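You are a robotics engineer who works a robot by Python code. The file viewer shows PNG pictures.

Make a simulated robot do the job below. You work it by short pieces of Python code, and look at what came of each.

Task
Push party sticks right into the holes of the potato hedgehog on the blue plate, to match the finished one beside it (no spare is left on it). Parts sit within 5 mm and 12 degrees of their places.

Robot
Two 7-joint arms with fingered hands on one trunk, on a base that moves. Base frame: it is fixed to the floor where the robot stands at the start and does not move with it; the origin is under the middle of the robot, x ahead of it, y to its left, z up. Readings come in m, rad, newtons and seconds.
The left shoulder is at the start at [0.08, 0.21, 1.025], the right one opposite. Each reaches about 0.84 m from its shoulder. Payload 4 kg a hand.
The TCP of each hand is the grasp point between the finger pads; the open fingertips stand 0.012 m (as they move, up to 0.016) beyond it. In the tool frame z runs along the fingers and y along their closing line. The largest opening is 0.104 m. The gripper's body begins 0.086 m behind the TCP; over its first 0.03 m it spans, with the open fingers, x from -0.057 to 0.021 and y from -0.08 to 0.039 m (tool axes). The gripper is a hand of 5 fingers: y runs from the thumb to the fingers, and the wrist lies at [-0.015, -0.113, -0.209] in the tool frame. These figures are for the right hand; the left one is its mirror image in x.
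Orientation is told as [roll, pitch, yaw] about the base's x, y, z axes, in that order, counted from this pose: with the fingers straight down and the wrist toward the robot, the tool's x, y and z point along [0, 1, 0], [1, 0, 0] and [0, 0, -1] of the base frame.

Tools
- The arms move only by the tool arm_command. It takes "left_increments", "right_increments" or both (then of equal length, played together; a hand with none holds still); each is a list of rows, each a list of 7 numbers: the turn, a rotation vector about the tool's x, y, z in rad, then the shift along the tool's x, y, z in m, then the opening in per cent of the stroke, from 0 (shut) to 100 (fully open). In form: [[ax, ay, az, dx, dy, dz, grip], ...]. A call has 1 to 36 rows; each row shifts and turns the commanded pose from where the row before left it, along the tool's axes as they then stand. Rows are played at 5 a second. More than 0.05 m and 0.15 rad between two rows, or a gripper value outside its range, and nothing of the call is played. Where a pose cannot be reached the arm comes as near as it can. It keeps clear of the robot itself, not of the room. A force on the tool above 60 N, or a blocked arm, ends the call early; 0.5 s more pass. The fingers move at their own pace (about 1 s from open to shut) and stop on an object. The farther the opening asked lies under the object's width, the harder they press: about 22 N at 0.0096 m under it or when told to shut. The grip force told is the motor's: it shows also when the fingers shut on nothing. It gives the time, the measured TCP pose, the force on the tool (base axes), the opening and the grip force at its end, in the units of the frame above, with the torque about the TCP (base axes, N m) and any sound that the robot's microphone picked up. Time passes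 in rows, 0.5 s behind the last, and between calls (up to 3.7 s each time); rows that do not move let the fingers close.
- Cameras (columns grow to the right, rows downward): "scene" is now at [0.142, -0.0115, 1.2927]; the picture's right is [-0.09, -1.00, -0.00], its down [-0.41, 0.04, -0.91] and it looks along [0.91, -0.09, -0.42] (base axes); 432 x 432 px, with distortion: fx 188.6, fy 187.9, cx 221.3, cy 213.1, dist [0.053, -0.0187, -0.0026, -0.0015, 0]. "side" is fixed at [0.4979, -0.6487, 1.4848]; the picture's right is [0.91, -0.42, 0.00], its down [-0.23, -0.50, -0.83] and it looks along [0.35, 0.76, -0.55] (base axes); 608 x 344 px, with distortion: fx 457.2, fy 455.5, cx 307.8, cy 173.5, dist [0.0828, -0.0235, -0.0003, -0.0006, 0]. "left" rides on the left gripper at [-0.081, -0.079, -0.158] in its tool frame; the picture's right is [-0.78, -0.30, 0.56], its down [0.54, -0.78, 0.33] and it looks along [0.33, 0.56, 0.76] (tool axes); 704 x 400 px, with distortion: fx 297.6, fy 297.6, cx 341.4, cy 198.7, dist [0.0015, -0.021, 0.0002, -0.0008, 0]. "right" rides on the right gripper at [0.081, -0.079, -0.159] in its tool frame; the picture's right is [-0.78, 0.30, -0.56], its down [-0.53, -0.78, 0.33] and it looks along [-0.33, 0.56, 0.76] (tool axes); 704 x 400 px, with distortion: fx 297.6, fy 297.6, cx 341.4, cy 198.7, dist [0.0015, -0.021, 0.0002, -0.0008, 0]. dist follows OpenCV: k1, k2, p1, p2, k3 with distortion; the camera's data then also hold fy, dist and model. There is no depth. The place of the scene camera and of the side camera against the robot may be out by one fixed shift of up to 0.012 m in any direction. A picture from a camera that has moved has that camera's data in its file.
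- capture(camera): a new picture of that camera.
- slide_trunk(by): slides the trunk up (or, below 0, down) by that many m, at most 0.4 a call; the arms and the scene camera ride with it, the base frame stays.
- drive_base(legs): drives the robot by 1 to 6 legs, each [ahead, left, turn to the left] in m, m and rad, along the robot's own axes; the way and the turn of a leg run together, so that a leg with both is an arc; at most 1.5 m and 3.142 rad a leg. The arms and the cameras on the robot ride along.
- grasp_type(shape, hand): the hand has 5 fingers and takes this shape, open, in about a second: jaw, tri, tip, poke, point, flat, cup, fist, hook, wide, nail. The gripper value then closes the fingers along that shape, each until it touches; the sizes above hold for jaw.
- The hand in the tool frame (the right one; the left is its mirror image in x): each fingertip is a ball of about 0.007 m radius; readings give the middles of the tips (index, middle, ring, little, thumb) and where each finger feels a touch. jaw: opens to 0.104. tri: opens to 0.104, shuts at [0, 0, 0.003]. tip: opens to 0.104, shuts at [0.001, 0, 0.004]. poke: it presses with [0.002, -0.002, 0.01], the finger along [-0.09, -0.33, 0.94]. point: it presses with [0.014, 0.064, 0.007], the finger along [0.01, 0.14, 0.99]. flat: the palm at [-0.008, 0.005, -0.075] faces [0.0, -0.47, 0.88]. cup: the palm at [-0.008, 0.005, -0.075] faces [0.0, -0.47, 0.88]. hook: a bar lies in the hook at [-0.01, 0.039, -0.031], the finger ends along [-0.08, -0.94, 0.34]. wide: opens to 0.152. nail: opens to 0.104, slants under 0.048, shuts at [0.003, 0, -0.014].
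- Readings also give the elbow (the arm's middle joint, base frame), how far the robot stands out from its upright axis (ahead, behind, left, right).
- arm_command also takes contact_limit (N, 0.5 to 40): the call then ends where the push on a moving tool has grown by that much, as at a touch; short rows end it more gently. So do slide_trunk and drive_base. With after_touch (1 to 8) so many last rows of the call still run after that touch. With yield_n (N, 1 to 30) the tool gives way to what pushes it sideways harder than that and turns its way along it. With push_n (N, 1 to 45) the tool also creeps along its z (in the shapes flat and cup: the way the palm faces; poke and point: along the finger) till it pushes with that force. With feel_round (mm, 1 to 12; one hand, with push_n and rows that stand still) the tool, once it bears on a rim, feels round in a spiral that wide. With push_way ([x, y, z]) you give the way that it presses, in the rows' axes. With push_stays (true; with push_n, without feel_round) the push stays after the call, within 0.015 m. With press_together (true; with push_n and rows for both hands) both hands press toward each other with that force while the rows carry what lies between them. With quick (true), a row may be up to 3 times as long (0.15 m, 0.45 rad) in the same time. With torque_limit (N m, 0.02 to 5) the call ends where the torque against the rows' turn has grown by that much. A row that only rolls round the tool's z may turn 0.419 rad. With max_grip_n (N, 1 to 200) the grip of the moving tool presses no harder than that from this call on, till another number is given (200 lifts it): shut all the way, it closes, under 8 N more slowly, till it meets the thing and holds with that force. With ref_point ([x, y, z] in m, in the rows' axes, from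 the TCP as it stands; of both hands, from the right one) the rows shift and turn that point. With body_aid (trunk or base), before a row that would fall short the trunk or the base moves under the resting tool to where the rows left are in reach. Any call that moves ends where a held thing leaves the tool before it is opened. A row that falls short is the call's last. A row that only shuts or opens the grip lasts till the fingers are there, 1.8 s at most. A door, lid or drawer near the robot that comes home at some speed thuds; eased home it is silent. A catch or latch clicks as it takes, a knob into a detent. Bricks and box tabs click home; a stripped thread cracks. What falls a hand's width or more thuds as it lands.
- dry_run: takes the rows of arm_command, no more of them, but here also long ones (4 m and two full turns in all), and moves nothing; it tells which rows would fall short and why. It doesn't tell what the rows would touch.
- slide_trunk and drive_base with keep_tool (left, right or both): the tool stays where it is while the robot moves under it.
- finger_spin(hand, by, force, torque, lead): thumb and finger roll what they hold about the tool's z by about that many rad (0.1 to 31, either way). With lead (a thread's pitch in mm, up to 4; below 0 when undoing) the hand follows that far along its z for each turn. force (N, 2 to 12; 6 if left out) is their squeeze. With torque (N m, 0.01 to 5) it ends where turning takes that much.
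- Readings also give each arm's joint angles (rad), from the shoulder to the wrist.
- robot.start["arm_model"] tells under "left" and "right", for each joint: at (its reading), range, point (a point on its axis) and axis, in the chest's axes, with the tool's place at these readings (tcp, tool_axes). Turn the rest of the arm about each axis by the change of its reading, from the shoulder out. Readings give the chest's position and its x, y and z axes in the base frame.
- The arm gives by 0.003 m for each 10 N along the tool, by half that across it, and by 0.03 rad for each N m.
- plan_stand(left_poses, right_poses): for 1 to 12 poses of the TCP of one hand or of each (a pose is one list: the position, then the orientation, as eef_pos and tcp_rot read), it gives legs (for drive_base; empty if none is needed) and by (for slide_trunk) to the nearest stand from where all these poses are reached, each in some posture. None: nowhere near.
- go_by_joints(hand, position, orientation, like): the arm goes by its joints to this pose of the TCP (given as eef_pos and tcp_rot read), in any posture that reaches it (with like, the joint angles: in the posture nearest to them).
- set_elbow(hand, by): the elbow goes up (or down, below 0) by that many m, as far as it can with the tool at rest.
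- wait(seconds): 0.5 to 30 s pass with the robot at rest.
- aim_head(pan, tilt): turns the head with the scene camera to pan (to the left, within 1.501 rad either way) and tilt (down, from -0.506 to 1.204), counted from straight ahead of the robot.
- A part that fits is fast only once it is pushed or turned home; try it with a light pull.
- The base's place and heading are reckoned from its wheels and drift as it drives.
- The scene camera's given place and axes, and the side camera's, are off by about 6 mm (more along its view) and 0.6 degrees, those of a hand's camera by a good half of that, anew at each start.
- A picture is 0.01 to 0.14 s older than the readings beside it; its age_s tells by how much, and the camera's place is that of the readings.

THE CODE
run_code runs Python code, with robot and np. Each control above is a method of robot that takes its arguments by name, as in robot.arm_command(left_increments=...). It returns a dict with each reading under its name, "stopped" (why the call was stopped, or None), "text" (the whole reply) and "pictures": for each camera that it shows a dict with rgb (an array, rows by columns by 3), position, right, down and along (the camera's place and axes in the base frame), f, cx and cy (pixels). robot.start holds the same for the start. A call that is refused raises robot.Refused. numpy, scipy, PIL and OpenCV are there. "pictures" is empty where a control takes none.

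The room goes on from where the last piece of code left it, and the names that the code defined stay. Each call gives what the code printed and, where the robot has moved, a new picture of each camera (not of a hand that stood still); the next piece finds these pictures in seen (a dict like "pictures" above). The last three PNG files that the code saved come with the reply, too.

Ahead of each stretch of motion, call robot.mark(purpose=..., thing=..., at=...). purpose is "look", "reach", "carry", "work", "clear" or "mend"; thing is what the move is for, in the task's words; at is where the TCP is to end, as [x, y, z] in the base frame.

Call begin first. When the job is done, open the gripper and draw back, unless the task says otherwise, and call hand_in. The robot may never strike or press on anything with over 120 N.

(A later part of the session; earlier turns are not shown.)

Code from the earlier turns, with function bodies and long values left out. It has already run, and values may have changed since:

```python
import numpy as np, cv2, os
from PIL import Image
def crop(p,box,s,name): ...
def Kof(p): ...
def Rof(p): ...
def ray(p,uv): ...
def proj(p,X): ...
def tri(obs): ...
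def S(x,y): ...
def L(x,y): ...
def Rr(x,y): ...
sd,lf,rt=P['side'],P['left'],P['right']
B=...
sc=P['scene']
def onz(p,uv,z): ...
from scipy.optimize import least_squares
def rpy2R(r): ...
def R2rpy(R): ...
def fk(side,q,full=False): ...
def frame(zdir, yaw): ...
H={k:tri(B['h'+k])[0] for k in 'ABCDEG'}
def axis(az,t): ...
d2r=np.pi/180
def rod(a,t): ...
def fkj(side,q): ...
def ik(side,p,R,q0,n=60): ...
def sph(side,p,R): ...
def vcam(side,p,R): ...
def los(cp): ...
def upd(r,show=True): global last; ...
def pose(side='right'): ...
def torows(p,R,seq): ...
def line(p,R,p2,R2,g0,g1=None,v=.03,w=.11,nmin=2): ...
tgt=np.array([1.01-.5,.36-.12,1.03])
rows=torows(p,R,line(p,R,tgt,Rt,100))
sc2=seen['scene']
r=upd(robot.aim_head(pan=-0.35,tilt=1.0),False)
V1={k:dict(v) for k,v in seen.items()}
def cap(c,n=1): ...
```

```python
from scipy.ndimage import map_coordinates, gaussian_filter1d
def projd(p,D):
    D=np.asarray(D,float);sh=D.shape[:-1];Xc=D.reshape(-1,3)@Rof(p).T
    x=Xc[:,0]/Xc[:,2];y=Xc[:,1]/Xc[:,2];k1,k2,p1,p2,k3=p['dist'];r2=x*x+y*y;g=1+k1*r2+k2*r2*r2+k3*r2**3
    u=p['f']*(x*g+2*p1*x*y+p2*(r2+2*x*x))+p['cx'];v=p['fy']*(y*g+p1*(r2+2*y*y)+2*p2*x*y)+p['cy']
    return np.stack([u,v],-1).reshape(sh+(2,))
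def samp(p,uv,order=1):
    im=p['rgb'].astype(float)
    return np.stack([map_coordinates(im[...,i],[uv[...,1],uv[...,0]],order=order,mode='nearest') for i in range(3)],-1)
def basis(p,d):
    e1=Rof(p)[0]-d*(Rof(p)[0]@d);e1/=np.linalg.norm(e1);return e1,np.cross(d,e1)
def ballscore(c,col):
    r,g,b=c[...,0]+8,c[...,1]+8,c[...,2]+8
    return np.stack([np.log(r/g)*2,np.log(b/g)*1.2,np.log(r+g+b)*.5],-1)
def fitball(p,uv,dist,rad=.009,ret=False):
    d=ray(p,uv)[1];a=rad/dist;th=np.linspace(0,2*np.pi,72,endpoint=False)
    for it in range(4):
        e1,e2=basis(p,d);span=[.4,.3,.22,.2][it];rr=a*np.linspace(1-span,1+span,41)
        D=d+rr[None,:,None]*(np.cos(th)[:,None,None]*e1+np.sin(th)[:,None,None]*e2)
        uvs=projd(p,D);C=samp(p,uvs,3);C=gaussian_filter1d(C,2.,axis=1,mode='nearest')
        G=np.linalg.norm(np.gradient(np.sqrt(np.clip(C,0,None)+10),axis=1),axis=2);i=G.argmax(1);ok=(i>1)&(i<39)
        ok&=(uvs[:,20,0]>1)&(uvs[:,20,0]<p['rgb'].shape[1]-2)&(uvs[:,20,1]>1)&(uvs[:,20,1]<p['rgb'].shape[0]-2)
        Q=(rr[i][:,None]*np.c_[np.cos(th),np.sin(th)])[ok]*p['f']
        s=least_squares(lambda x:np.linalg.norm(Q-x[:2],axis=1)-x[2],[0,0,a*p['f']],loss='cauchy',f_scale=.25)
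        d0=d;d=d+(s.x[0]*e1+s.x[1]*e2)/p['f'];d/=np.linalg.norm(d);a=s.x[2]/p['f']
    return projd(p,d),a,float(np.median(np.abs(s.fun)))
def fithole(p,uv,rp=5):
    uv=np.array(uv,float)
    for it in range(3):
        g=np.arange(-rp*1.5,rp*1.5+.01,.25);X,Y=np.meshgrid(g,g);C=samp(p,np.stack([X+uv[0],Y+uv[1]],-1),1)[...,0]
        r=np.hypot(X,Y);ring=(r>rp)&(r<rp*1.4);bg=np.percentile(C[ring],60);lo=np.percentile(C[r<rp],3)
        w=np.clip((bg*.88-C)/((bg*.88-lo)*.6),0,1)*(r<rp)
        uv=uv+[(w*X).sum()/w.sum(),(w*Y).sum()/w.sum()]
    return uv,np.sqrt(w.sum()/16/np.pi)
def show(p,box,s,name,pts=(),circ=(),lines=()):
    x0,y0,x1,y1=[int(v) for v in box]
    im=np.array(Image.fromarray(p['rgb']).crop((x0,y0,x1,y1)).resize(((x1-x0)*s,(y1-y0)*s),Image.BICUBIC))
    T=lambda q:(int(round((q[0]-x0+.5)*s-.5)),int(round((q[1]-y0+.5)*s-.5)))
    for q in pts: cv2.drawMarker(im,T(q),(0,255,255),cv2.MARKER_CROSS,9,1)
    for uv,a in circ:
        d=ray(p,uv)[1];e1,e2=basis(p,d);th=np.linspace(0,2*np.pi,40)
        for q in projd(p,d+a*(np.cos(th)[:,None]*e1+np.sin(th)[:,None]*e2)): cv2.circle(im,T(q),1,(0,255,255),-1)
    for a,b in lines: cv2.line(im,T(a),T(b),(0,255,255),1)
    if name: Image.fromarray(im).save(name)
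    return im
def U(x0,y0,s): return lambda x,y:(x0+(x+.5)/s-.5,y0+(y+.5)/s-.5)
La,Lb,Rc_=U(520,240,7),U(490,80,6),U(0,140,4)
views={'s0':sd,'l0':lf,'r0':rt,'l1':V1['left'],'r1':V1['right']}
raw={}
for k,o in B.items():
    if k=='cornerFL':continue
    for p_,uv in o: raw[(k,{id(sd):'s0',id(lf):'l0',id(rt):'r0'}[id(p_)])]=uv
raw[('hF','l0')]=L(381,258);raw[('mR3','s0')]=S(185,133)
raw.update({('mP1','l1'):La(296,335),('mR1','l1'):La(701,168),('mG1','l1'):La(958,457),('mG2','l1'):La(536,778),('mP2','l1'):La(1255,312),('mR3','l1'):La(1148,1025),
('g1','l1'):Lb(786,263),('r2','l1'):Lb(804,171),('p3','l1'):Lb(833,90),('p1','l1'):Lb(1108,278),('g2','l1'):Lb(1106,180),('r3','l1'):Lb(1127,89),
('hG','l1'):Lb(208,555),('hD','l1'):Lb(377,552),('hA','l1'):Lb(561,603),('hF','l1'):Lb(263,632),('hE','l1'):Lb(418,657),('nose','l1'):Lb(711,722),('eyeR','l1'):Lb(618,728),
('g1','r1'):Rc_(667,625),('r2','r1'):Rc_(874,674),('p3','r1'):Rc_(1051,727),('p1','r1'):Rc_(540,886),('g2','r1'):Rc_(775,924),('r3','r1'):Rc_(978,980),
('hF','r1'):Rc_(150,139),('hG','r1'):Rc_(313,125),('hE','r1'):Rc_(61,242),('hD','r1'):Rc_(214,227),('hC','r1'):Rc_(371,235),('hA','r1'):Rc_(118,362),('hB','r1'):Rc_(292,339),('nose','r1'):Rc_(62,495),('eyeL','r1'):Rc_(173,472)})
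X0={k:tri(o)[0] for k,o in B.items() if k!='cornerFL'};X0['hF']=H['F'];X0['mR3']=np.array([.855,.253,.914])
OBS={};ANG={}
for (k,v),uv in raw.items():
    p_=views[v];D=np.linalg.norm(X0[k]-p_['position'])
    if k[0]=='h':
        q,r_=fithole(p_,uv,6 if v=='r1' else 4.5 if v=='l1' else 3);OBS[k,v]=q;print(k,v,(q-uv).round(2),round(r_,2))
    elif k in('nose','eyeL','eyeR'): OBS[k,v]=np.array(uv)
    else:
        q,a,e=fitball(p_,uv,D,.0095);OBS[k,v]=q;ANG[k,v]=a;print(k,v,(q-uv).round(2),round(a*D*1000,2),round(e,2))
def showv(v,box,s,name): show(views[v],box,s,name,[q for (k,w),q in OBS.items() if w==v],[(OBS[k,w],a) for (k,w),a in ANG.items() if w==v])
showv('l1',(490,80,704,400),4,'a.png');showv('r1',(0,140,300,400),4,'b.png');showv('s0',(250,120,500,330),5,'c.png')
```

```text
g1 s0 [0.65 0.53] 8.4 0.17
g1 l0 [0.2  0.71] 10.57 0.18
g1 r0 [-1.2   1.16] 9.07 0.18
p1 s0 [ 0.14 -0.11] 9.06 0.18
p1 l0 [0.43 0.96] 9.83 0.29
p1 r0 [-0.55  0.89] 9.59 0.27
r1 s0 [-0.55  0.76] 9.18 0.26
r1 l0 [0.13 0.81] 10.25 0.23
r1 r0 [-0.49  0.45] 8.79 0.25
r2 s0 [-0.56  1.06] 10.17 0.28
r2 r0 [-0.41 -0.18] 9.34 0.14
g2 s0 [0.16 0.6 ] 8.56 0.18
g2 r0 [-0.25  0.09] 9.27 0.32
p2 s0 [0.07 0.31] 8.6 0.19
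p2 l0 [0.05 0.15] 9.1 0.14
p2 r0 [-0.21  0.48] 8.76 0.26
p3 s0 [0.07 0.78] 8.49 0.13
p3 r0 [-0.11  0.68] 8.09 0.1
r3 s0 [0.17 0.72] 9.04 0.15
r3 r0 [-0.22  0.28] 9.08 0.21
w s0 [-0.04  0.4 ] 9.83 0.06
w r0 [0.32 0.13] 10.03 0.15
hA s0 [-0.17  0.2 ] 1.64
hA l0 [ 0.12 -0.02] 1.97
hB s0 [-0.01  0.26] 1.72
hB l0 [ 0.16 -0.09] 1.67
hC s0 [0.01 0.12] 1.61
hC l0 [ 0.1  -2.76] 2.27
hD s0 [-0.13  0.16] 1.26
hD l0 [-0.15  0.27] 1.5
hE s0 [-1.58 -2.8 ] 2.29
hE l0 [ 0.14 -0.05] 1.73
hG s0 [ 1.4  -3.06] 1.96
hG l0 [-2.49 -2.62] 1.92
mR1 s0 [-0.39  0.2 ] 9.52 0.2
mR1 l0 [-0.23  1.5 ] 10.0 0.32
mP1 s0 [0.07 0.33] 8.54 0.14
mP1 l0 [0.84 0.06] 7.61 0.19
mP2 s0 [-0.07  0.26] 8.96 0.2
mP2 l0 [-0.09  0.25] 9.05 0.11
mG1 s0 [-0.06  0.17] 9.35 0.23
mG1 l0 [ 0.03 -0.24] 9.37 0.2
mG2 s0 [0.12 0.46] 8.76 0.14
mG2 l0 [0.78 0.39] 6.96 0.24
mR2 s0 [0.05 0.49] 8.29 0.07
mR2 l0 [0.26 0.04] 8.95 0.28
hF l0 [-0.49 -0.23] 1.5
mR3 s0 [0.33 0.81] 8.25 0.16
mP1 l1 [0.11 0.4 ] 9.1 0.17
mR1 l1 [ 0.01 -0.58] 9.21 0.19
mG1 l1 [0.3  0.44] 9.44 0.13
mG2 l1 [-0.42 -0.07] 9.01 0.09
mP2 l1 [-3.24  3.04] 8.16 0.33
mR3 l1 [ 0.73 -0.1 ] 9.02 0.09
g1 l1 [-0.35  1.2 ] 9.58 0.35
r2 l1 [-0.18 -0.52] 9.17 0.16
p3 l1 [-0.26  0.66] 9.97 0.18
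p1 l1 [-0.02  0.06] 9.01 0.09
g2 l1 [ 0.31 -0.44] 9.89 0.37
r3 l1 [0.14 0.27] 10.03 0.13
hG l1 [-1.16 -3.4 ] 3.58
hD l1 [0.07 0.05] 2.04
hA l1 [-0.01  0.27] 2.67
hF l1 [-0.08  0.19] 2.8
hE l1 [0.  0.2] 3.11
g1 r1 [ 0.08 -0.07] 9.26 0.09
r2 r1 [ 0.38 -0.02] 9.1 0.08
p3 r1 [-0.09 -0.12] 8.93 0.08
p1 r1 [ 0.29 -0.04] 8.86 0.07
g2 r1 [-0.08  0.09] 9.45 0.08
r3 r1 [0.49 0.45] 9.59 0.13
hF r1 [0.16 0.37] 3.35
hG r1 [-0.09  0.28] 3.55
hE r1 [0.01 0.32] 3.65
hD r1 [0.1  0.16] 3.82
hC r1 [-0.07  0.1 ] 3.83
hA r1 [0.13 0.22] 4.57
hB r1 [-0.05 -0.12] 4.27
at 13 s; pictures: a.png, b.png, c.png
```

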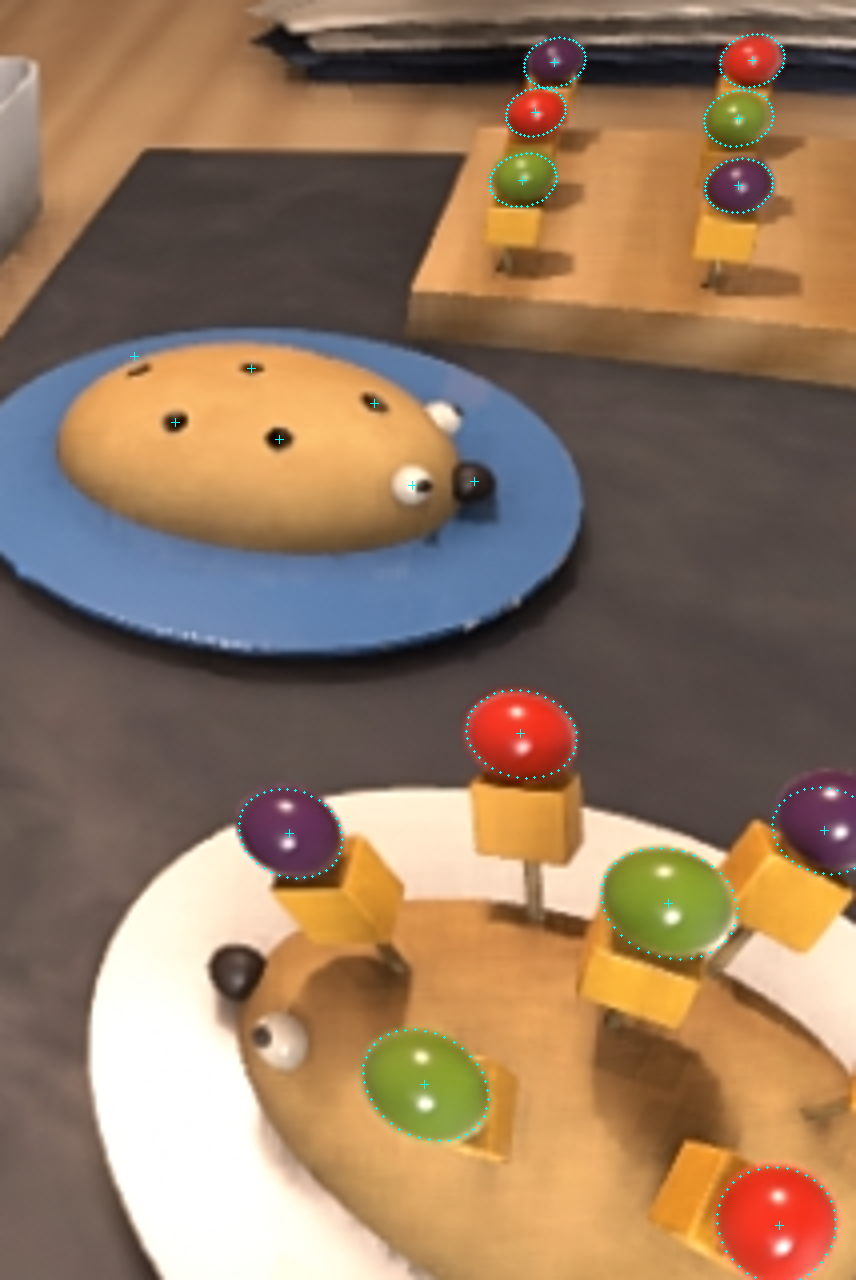

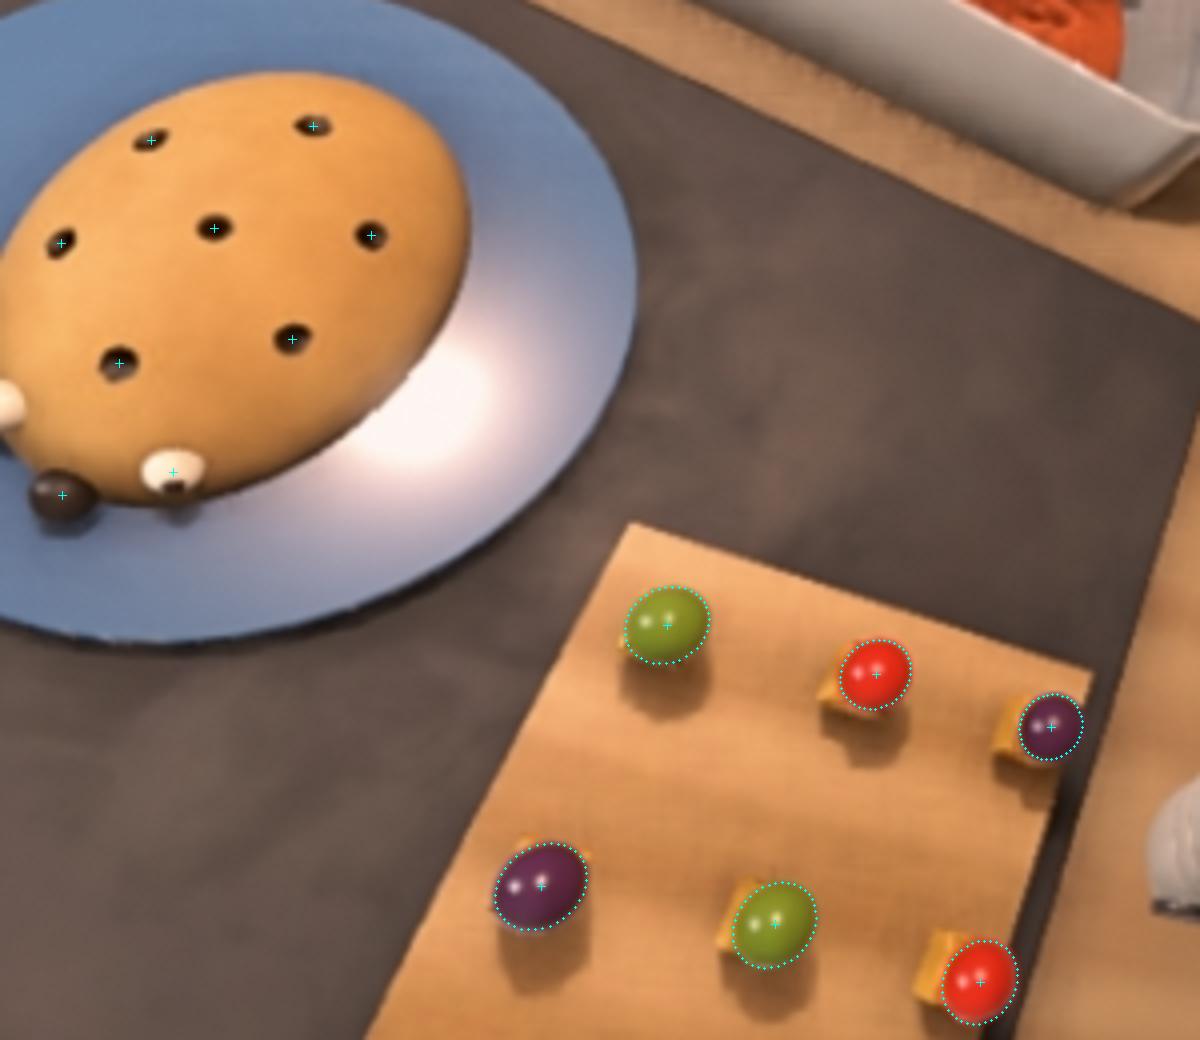

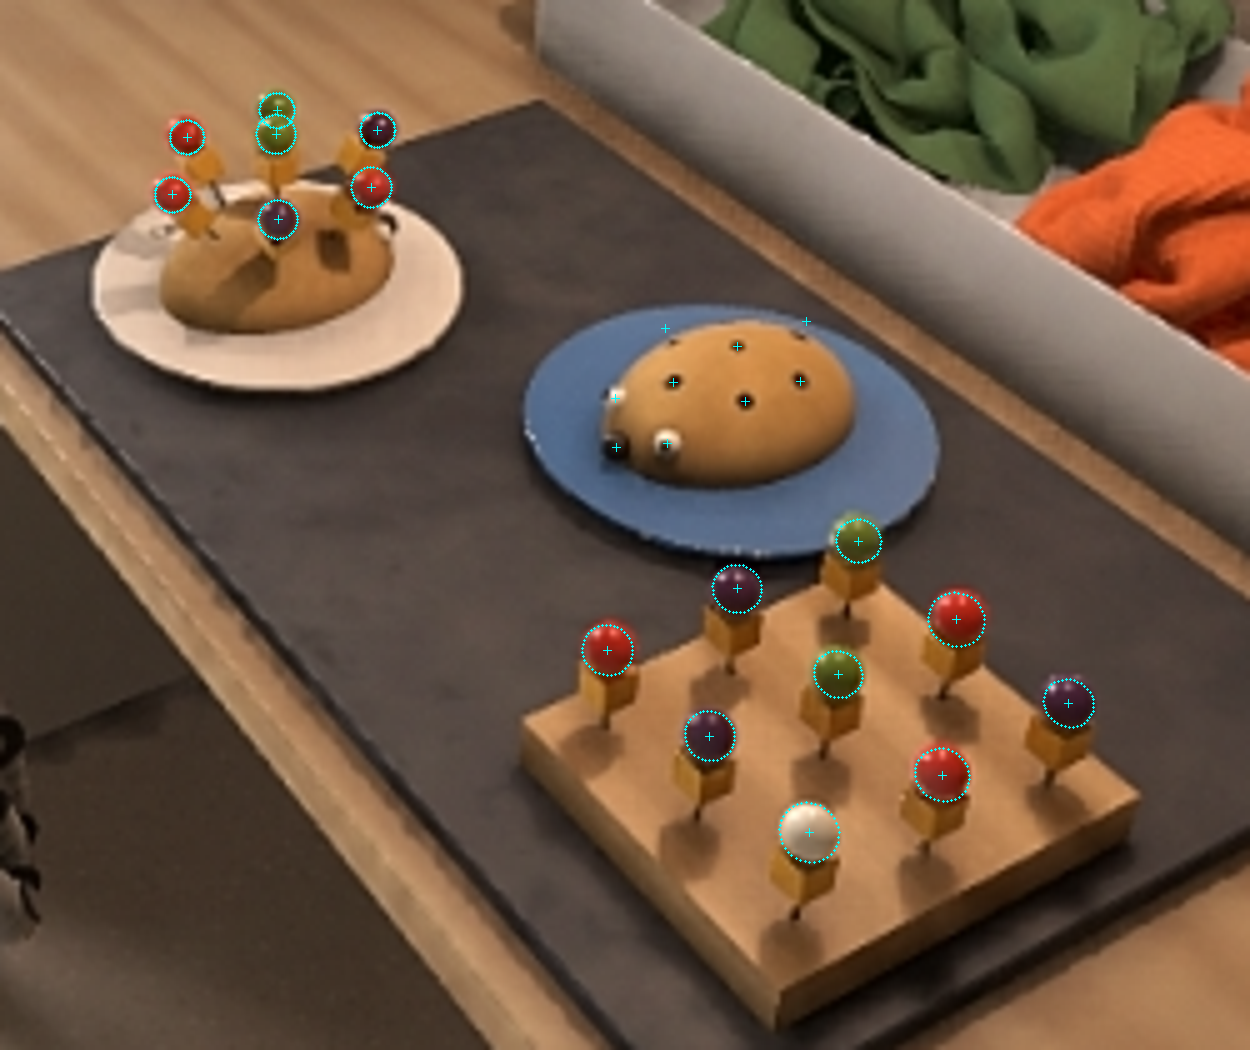

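```python
SIG={}
for key in list(OBS):
    k,v=key;SIG[key]=.25 if v in('r1','l1') else .4
    if k[0]=='h' and np.linalg.norm(OBS[key]-raw[key])>1: OBS[key]=np.array(raw[key]);SIG[key]=.45
    elif k[0]!='h' and v in('s0','l0','r0'): OBS[key]=(OBS[key]+raw[key])/2
    if k in('nose','eyeL','eyeR'): SIG[key]=.5
OBS['mP2','l1']=np.array(La(1256,313));SIG['mP2','l1']=1.2;ANG.pop(('mP2','l1'))
VM={'s0':('side',1),'l0':('left',0),'r0':('right',0),'l1':('left',1),'r1':('right',1)}
CAL={c_:np.zeros(6) for c_ in('left','right','side','scene')};EP=np.zeros(4);VP={};XX=dict(X0)
def corr(p,cam,ep=1,cal=None,epv=None,vp=None):
    x=CAL[cam] if cal is None else cal;R=Rof(p);pos=p['position']+R.T@x[:3];R=cv2.Rodrigues(x[3:])[0]@R
    if vp is not None: pos=pos+vp[:3];R=R@cv2.Rodrigues(vp[3:])[0].T
    if ep==0:
        e=EP if epv is None else epv;Z=cv2.Rodrigues(np.array([0,0,e[3]]))[0];pos=Z@pos+e[:3];R=R@Z.T
    d=dict(p);d.update(position=pos,right=R[0],down=R[1],along=R[2]);return d
def pj(p,X): return projd(p,np.asarray(X)-p['position'])
def BA(verbose=True,extra=None,sp=.0004,sr=.001):
    global EP
    ks=sorted({k for k,v in OBS});vs=[v for v in VM if VM[v][0]!='side'];cs=['left','right','side']
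    x0=np.r_[np.concatenate([CAL[c_] for c_ in cs]),EP,np.concatenate([VP.get(v,np.zeros(6)) for v in vs]),np.concatenate([XX[k] for k in ks])]
    byv={v:[k for k in ks if (k,v) in OBS] for v in VM}
    pri=np.r_[[.0022]*3,[.004]*3,[.0022]*3,[.004]*3,[.008]*3,[.007]*3,.008,.008,.001,.01,np.tile([sp]*3+[sr]*3,len(vs))]
    def un(x):
        return {c_:x[6*i:6*i+6] for i,c_ in enumerate(cs)},x[18:22],{v:x[22+6*i:28+6*i] for i,v in enumerate(vs)},dict(zip(ks,x[22+6*len(vs):].reshape(-1,3)))
    def f(x,det=False):
        cal,ep,vp,X=un(x);out=[x[:len(pri)]/pri];dd={}
        for v,kk in byv.items():
            if not kk: continue
            p=corr(views[v],VM[v][0],VM[v][1],cal[VM[v][0]],ep,vp.get(v))
            e=pj(p,np.array([X[k] for k in kk]))-np.array([OBS[k,v] for k in kk]);dd[v]=dict(zip(kk,e))
            out.append((e/np.array([SIG[k,v] for k in kk])[:,None]).ravel())
        if extra: out.append(extra(X,cal,vp))
        return dd if det else np.concatenate(out)
    s=least_squares(f,x0,loss='soft_l1',f_scale=2,x_scale=.001,max_nfev=30)
    cal,EP,vp,X=un(s.x);CAL.update(cal);VP.update(vp);XX.update(X)
    sdv=np.sqrt(np.diag(np.linalg.inv(s.jac.T@s.jac)));SD=un(sdv)
    if verbose:
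        for c_ in cs: print(c_,CAL[c_]*1000,'+-',(SD[0][c_]*1000).round(1))
        print('EP',EP,'cost',s.cost,len(s.fun)-len(s.x))
        for v,e in f(s.x,True).items(): print(v,'rms',np.sqrt(np.mean(np.square(list(e.values())))).round(2),{k:q.round(1).tolist() for k,q in e.items() if np.linalg.norm(q)>.9},(VP.get(v,np.zeros(6))*1000).round(1))
        if verbose==True:
            for k in ks: print(k,XX[k],(SD[3][k]*1000).round(1))
    return SD
SD=BA()
```

```text
left [-1.7692  0.9782  0.712   2.2012 -3.9853 -1.622 ] +- [1.9 1.8 1.6 3.1 2.6 2.8]
right [ 1.4102  0.8117  1.9737  1.302  -1.7366 -0.6722] +- [1.9 1.8 1.6 2.6 3.1 2.6]
side [-3.7968 -1.4407  6.3013  7.2267  5.9117  7.7983] +- [3.9 4.3 5.  3.9 3.5 4.1]
EP [ 0.0032 -0.0036  0.0006  0.0072] cost 23.63688771747392 98
s0 rms 0.18 {} [0. 0. 0. 0. 0. 0.]
l0 rms 0.27 {'mG2': [-0.2, 1.2]} [ 0.1  0.2  0.1  0.2 -0.4  0.8]
r0 rms 0.2 {} [-0.1 -0.2 -0.  -0.3  0.2 -0.7]
l1 rms 0.1 {} [-0.1 -0.1 -0.1  0.3  0.2 -1.3]
r1 rms 0.08 {} [ 0.1  0.1  0.   0.3 -0.2  0.5]
eyeL [0.9702 0.0031 0.8653] [1.7 1.8 2.3]
eyeR [0.9673 0.0408 0.8644] [1.7 1.9 2.2]
g1 [ 0.9816 -0.11    0.8944] [1.7 2.  2.2]
g2 [ 0.9304 -0.1688  0.8963] [1.8 2.1 2.2]
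hA [0.9847 0.0233 0.88  ] [1.6 1.8 2.1]
hB [ 1.0065 -0.0002  0.8789] [1.7 1.8 2.2]
hC [1.037  0.0026 0.8788] [1.7 1.8 2.3]
hD [1.0196 0.0265 0.8872] [1.6 1.8 2.1]
hE [1.0021 0.0504 0.8787] [1.6 1.7 2.1]
hF [1.0324 0.0531 0.8787] [1.6 1.7 2.1]
hG [1.0542 0.0296 0.8801] [1.6 1.8 2.1]
mG1 [0.8806 0.2182 0.9269] [1.7 1.9 1.9]
mG2 [0.9013 0.2642 0.9107] [1.7 1.9 2. ]
mP1 [0.938  0.2247 0.9119] [1.6 1.8 1.9]
mP2 [0.8602 0.1704 0.9119] [1.8 1.9 2. ]
mR1 [0.9117 0.1769 0.9129] [1.6 1.8 1.9]
mR2 [0.824  0.2109 0.9121] [2.1 2.3 2.5]
mR3 [0.8501 0.2589 0.9115] [1.8 2.  2.1]
nose [0.956  0.0206 0.8554] [1.7 1.8 2.2]
p1 [ 0.9219 -0.1172  0.8956] [1.8 2.  2.1]
p2 [ 0.871  -0.1765  0.8962] [2.  2.2 2.2]
p3 [ 0.9965 -0.2135  0.8955] [1.8 2.3 2.3]
r1 [ 0.8619 -0.1242  0.8958] [1.9 2.1 2.2]
r2 [ 0.9904 -0.1619  0.8966] [1.8 2.1 2.2]
r3 [ 0.934  -0.2235  0.896 ] [1.9 2.3 2.3]
w [ 0.877  -0.2273  0.8963] [2.1 2.4 2.5]
at 13 s; pictures: none, as the robot has not moved
```

```python
robot.mark(purpose='reach',thing='green party stick',at=[0.9816,-0.110,0.88])
r=upd(robot.grasp_type(shape='tip',hand='right'));print(r['text'])
s_=cap('side',2);crop(s_,(400,0,580,180),6,'a.png')
```

```text
t 13.5 stopped None
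right [ 1.0207 -0.1727  1.0948] [ 0.002  0.004 -0.003] F [0.0, 0.3, 0.5] T [0.02, -0.05, -0.01] w 0.0979 gf 0.1
time: 13.5
left_eef_pos: [1.0175, 0.359, 1.0335]
left_tcp_rot: [-0.403, -0.424, -0.504]
left_force: [0.5, 0.2, 0.2]
left_ft_torque: [-0.04, -0.05, -0.01]
left_width: 0.1037
left_finger_force: 0.0
left_shape: jaw
left_fingertips: [[-0.0057, 0.0581, 0.0025], [0.011, 0.0589, 0.0041], [0.0285, 0.059, 0.0005], [0.0437, 0.0568, -0.0187], [-0.0008, -0.059, 0.0016]]
left_joint angles: [-0.171, 0.75, 1.124, 1.592, 0.527, -2.018, -1.011]
left_elbow: [0.7828, 0.2804, 1.0512]
right_eef_pos: [1.0207, -0.1727, 1.0948]
right_tcp_rot: [0.002, 0.004, -0.003]
right_force: [0.0, 0.3, 0.5]
right_ft_torque: [0.02, -0.05, -0.01]
right_width: 0.0979
right_finger_force: 0.1
right_shape: tip
right_fingertips: [[0.0001, 0.0584, 0.0021], [-0.0094, -0.0038, -0.0429], [-0.0248, -0.0069, -0.0515], [-0.0357, -0.0075, -0.0548], [-0.0002, -0.0593, 0.0015]]
right_joint angles: [0.979, 1.018, -0.916, 1.833, 0.785, -1.667, 0.367]
right_elbow: [0.7144, -0.3052, 1.1077]
trunk travel left (down, up): [-0.65, 0.19]
robot x, y, heading: [0.5102, 0.1211, -0.004]
stands out: [0.588, 0.27, 0.471, 0.5]
chest position: [0.511, 0.1203, 1.2761]
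chest axes: [[1.0, -0.0031, -0.0026], [0.0031, 1.0, 0.0005], [0.0026, -0.0005, 1.0]]
head pan, tilt: [-0.351, 1.0]
side pos sd [0. 0. 0.] img sd 0.5343800999592003
at 14 s; pictures: scene, right, side, a.png
```

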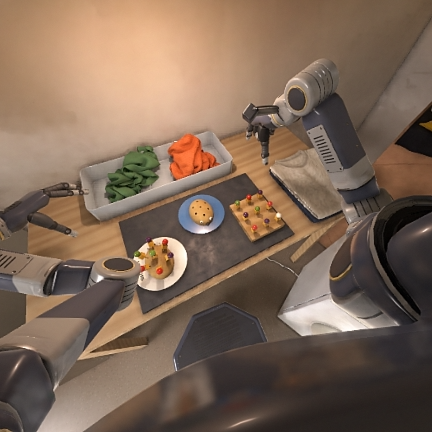

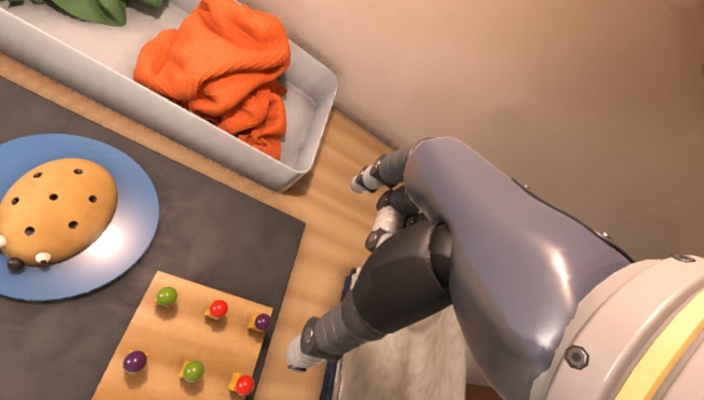

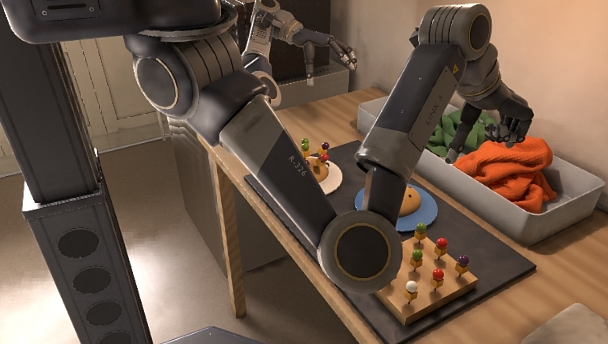

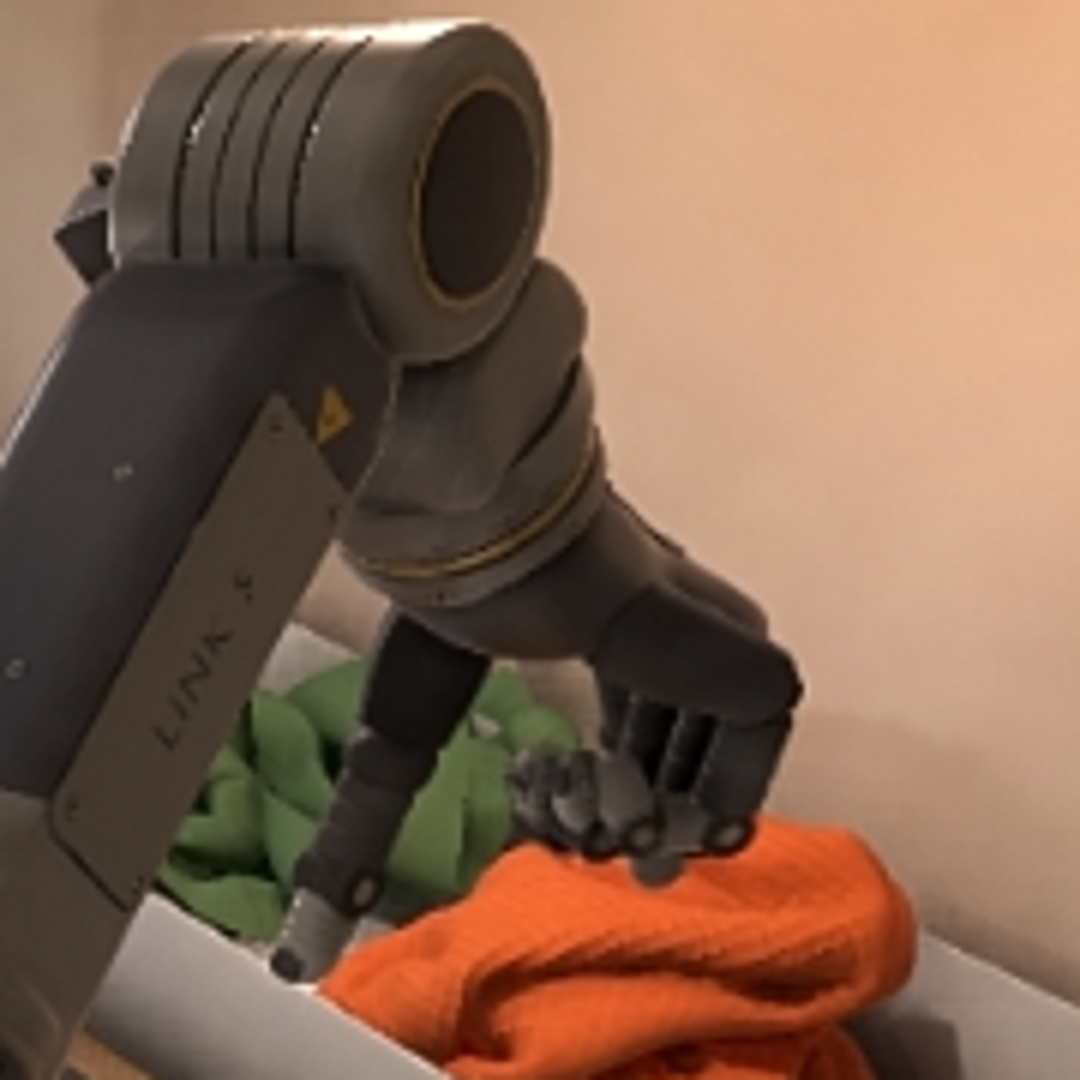

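```python
def go(seq,side='right',start=None,**kw):
    p,R=start or pose(side);rows=torows(p,R,seq)
    return upd(robot.arm_command(**{side+'_increments':rows},**kw))
p,R=pose();tgt=np.array([0.9816,-0.110,0.932]);Rt=rpy2R([0,0,7*d2r])
robot.mark(purpose='reach',thing='green party stick',at=[0.9816,-0.110,0.882])
r=go(line(p,R,tgt,Rt,100,32));print(r['right_fingertips'],r['right_joint angles'],r['left_eef_pos'],r['left_tcp_rot'],r['chest position'])
V2={k:cap(k,3) for k in('right','left','side')}
crop(V2['right'],(200,140,420,340),5,'a.png');crop(V2['left'],(560,20,704,170),7,'b.png');crop(V2['side'],(370,130,500,290),6,'c.png')
```

```text
t 16.7 stopped None
right [ 0.9834 -0.1085  0.9333] [-0.001 -0.001  0.121] F [0.8, 0.1, -0.2] T [-0.02, -0.01, -0.02] w 0.0317 gf 0.1
[[0.0008, 0.02, 0.0046], [-0.0097, -0.0041, -0.0475], [-0.0248, -0.007, -0.0563], [-0.036, -0.0076, -0.0627], [-0.0002, -0.0227, 0.0018]] [1.23, 0.511, -1.347, 1.904, 0.426, -1.33, 0.182] [1.0175, 0.3592, 1.0335] [-0.403, -0.424, -0.504] [0.5106, 0.1206, 1.2757]
right pos sd [0. 0. 0.] img sd 2.929738357671471
left pos sd [0. 0. 0.] img sd 2.7582230695357794
side pos sd [0. 0. 0.] img sd 0.5359176059940616
at 17 s; pictures: scene, right, side, a.png, b.png, c.png
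```

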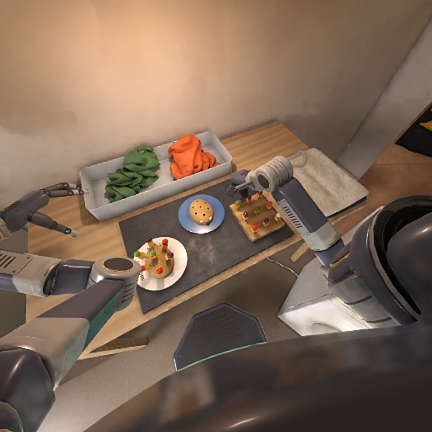

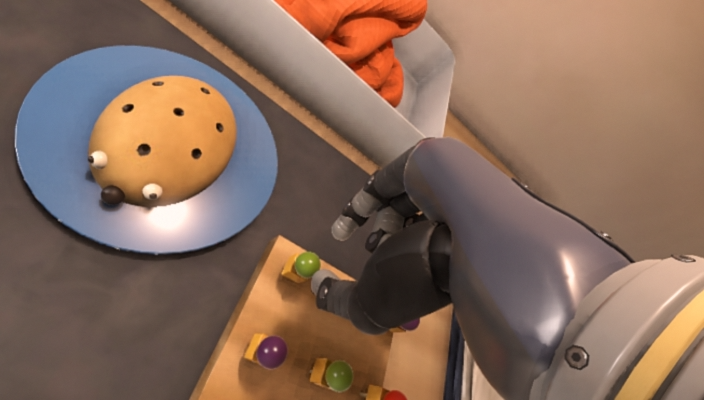

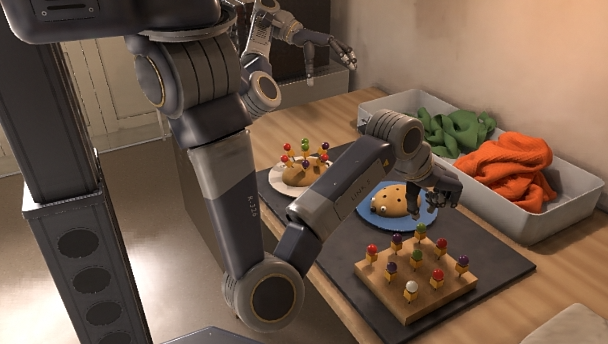

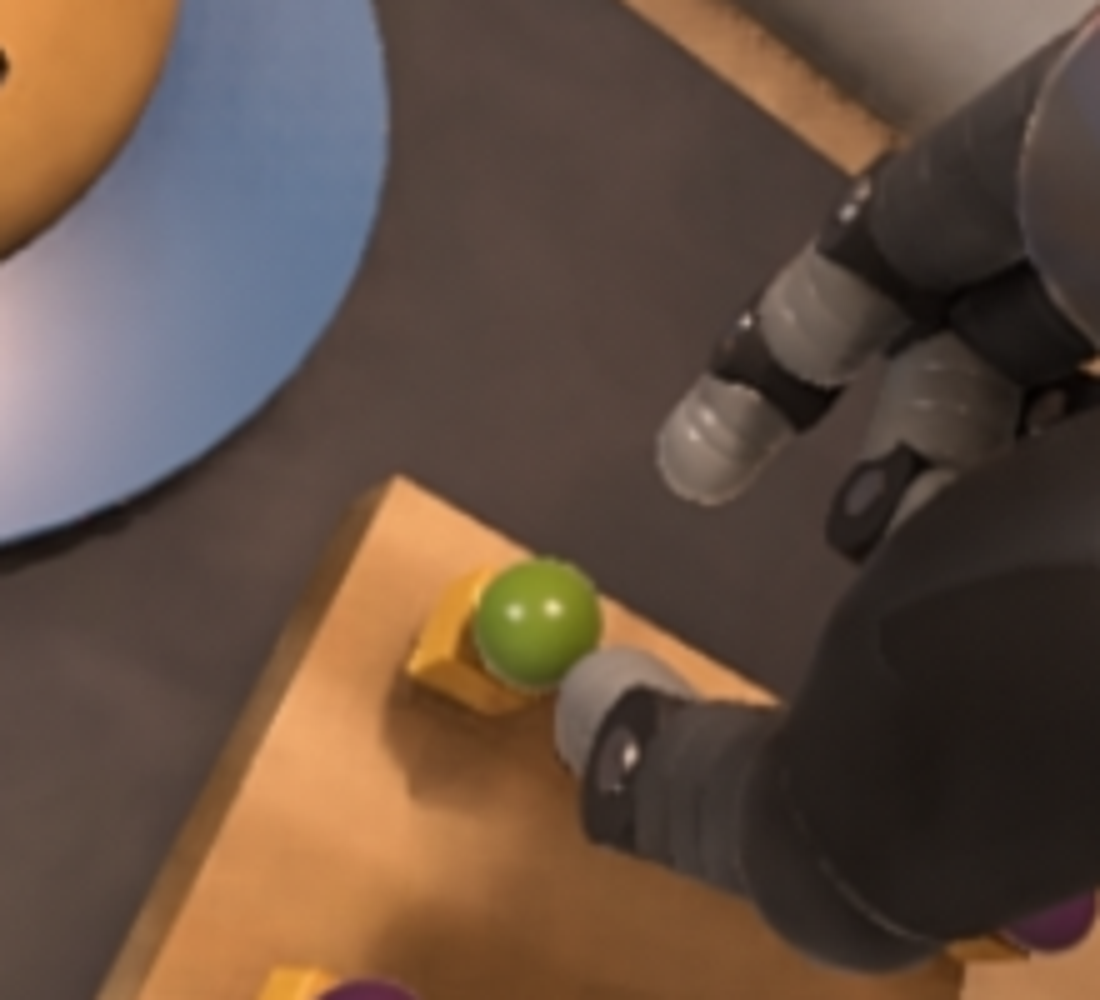

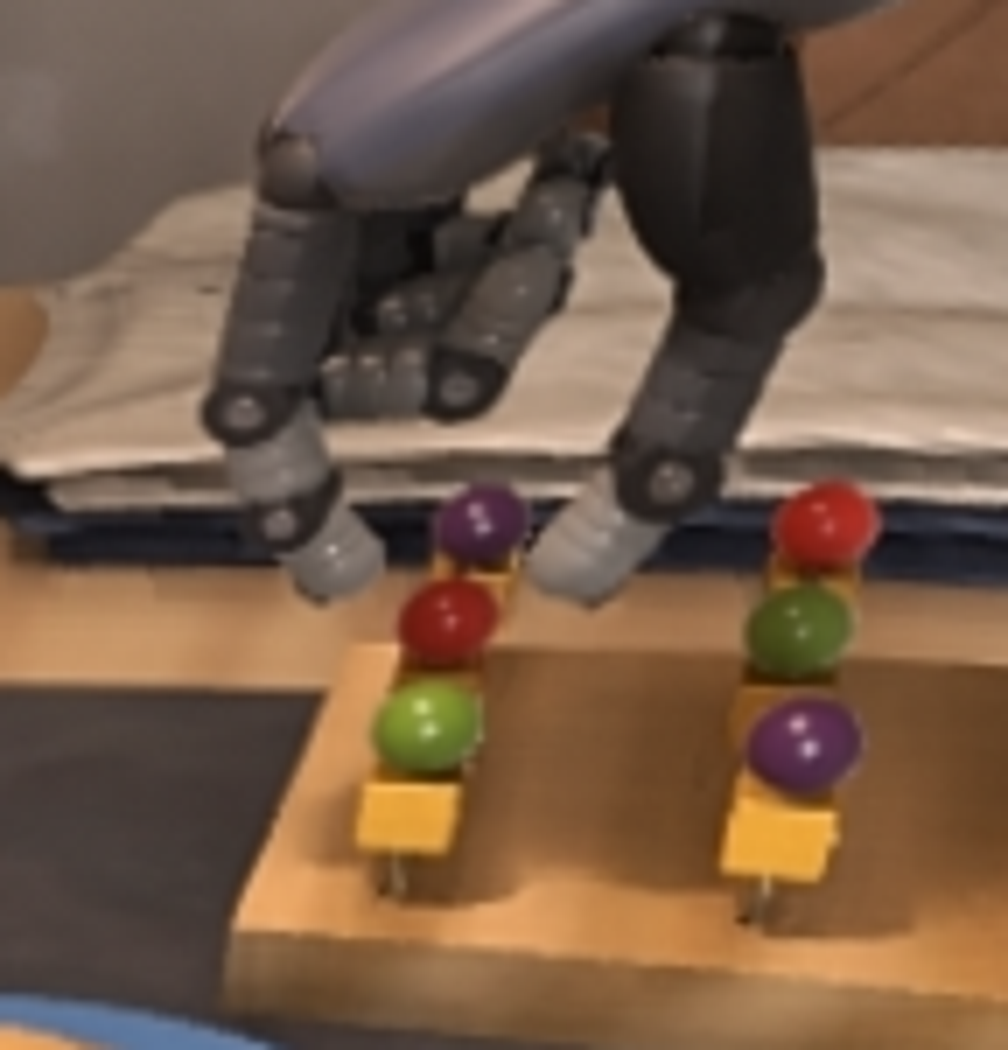

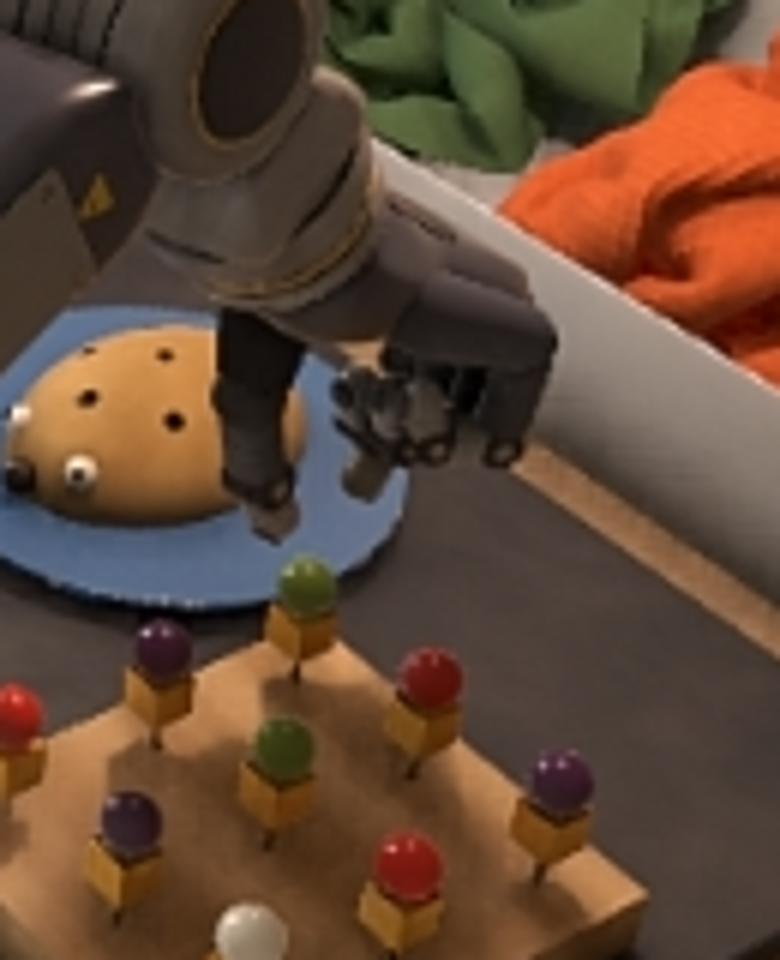

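```python
def addview(name,p,cam,keys,sig=.25):
    views[name]=p;VM[name]=(cam,1);pc=corr(p,cam)
    for k in keys:
        uv=pj(pc,XX[k]);D=np.linalg.norm(XX[k]-pc['position'])
        if k[0]=='h': q,a=fithole(p,uv,.0034/D*p['f']*1.75);e=0
        else:
            q,a,e=fitball(p,uv,D,.005 if k=='nose' else .0045 if k[:3]=='eye' else .009);ANG[k,name]=a;a=a*D*1000
        OBS[k,name]=q;SIG[k,name]=sig;print(k,(q-uv).round(1),round(a,2),round(e,2),end=' | ')
    print()
addview('r2',V2['right'],'right',['g1','p1','g2','hA','hB','hC','hD','hE','hF','hG','nose'])
showv('r2',(60,50,420,400),3,'a.png')
SD=BA()
```

```text
g1 [2.6 0.5] 9.36 0.55 | p1 [ 2.2 -0.8] 8.85 0.12 | g2 [ 0.3 -0.8] 9.04 0.3 | hA [4.4 1.7] 6.46 0 | hB [3.4 1.4] 5.21 0 | hC [2.8 1.8] 4.11 0 | hD [3.6 2.1] 4.63 0 | hE [4.5 2.1] 4.89 0 | hF [ 1.3 -2.1] 4.69 0 | hG [3.  2.1] 3.54 0 | nose [3.6 1.5] 5.61 0.37 | 
left [-1.6879  0.6764  1.2443  0.9315 -2.772  -2.0403] +- [1.8 1.7 1.5 3.  2.5 2.5]
right [ 0.4464 -0.3842  0.9466  2.3974 -7.5228  2.2911] +- [1.6 1.7 1.5 2.4 2.9 2.3]
side [-3.6812 -1.8147  3.1337  8.1346  5.0153  7.5408] +- [3.8 4.2 3.8 3.7 3.5 3.9]
EP [ 0.002  -0.0044  0.0005  0.0071] cost 67.33353113062557 120
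s0 rms 0.17 {} [0. 0. 0. 0. 0. 0.]
l0 rms 0.27 {'mG2': [-0.2, 1.3]} [ 0.1  0.2  0.2  0.  -0.7  1. ]
r0 rms 0.25 {} [-0.1 -0.2 -0.1 -0.2  0.4 -0.7]
l1 rms 0.14 {} [-0.1 -0.1 -0.2  0.6  0.1 -1.4]
r1 rms 0.47 {'hF': [-2.2, -1.0]} [ 0.4 -0.2 -0.2 -0.3 -0.9  0.2]
r2 rms 0.42 {'hF': [0.3, 1.8]} [-0.3  0.3  0.3 -0.   0.4  0.4]
eyeL [0.9715 0.002  0.8645] [1.6 1.6 2.1]
eyeR [0.9685 0.0398 0.8638] [1.6 1.7 1.9]
g1 [ 0.9829 -0.1114  0.8942] [1.6 1.6 1.9]
g2 [ 0.9314 -0.17    0.8953] [1.7 1.7 1.9]
hA [0.986  0.0221 0.8794] [1.5 1.6 1.8]
hB [ 1.0077 -0.0014  0.8784] [1.6 1.6 1.9]
hC [1.0383 0.0014 0.8782] [1.6 1.6 1.9]
hD [1.0208 0.0253 0.8866] [1.5 1.6 1.8]
hE [1.0034 0.0491 0.878 ] [1.5 1.6 1.8]
hF [1.0332 0.0534 0.8794] [1.5 1.6 1.8]
hG [1.0555 0.0284 0.8795] [1.6 1.6 1.8]
mG1 [0.8815 0.2176 0.9265] [1.5 1.7 1.7]
mG2 [0.9023 0.2637 0.9103] [1.5 1.7 1.8]
mP1 [0.939  0.2241 0.9115] [1.5 1.7 1.7]
mP2 [0.861  0.1698 0.9114] [1.6 1.8 1.8]
mR1 [0.9126 0.1762 0.9125] [1.5 1.7 1.7]
mR2 [0.8248 0.2103 0.9116] [1.9 2.1 2.3]
mR3 [0.851  0.2583 0.911 ] [1.6 1.8 1.9]
nose [0.9569 0.0194 0.8545] [1.5 1.6 1.9]
p1 [ 0.923  -0.1182  0.895 ] [1.6 1.6 1.8]
p2 [ 0.8718 -0.1779  0.8956] [1.8 1.8 1.9]
p3 [ 0.9978 -0.2152  0.895 ] [1.7 1.8 2. ]
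r1 [ 0.8626 -0.1254  0.895 ] [1.8 1.7 1.9]
r2 [ 0.9917 -0.1633  0.8961] [1.7 1.7 2. ]
r3 [ 0.935  -0.2252  0.8954] [1.7 1.8 2. ]
w [ 0.8778 -0.229   0.8959] [2.  2.  2.3]
at 17 s; pictures: a.png
```

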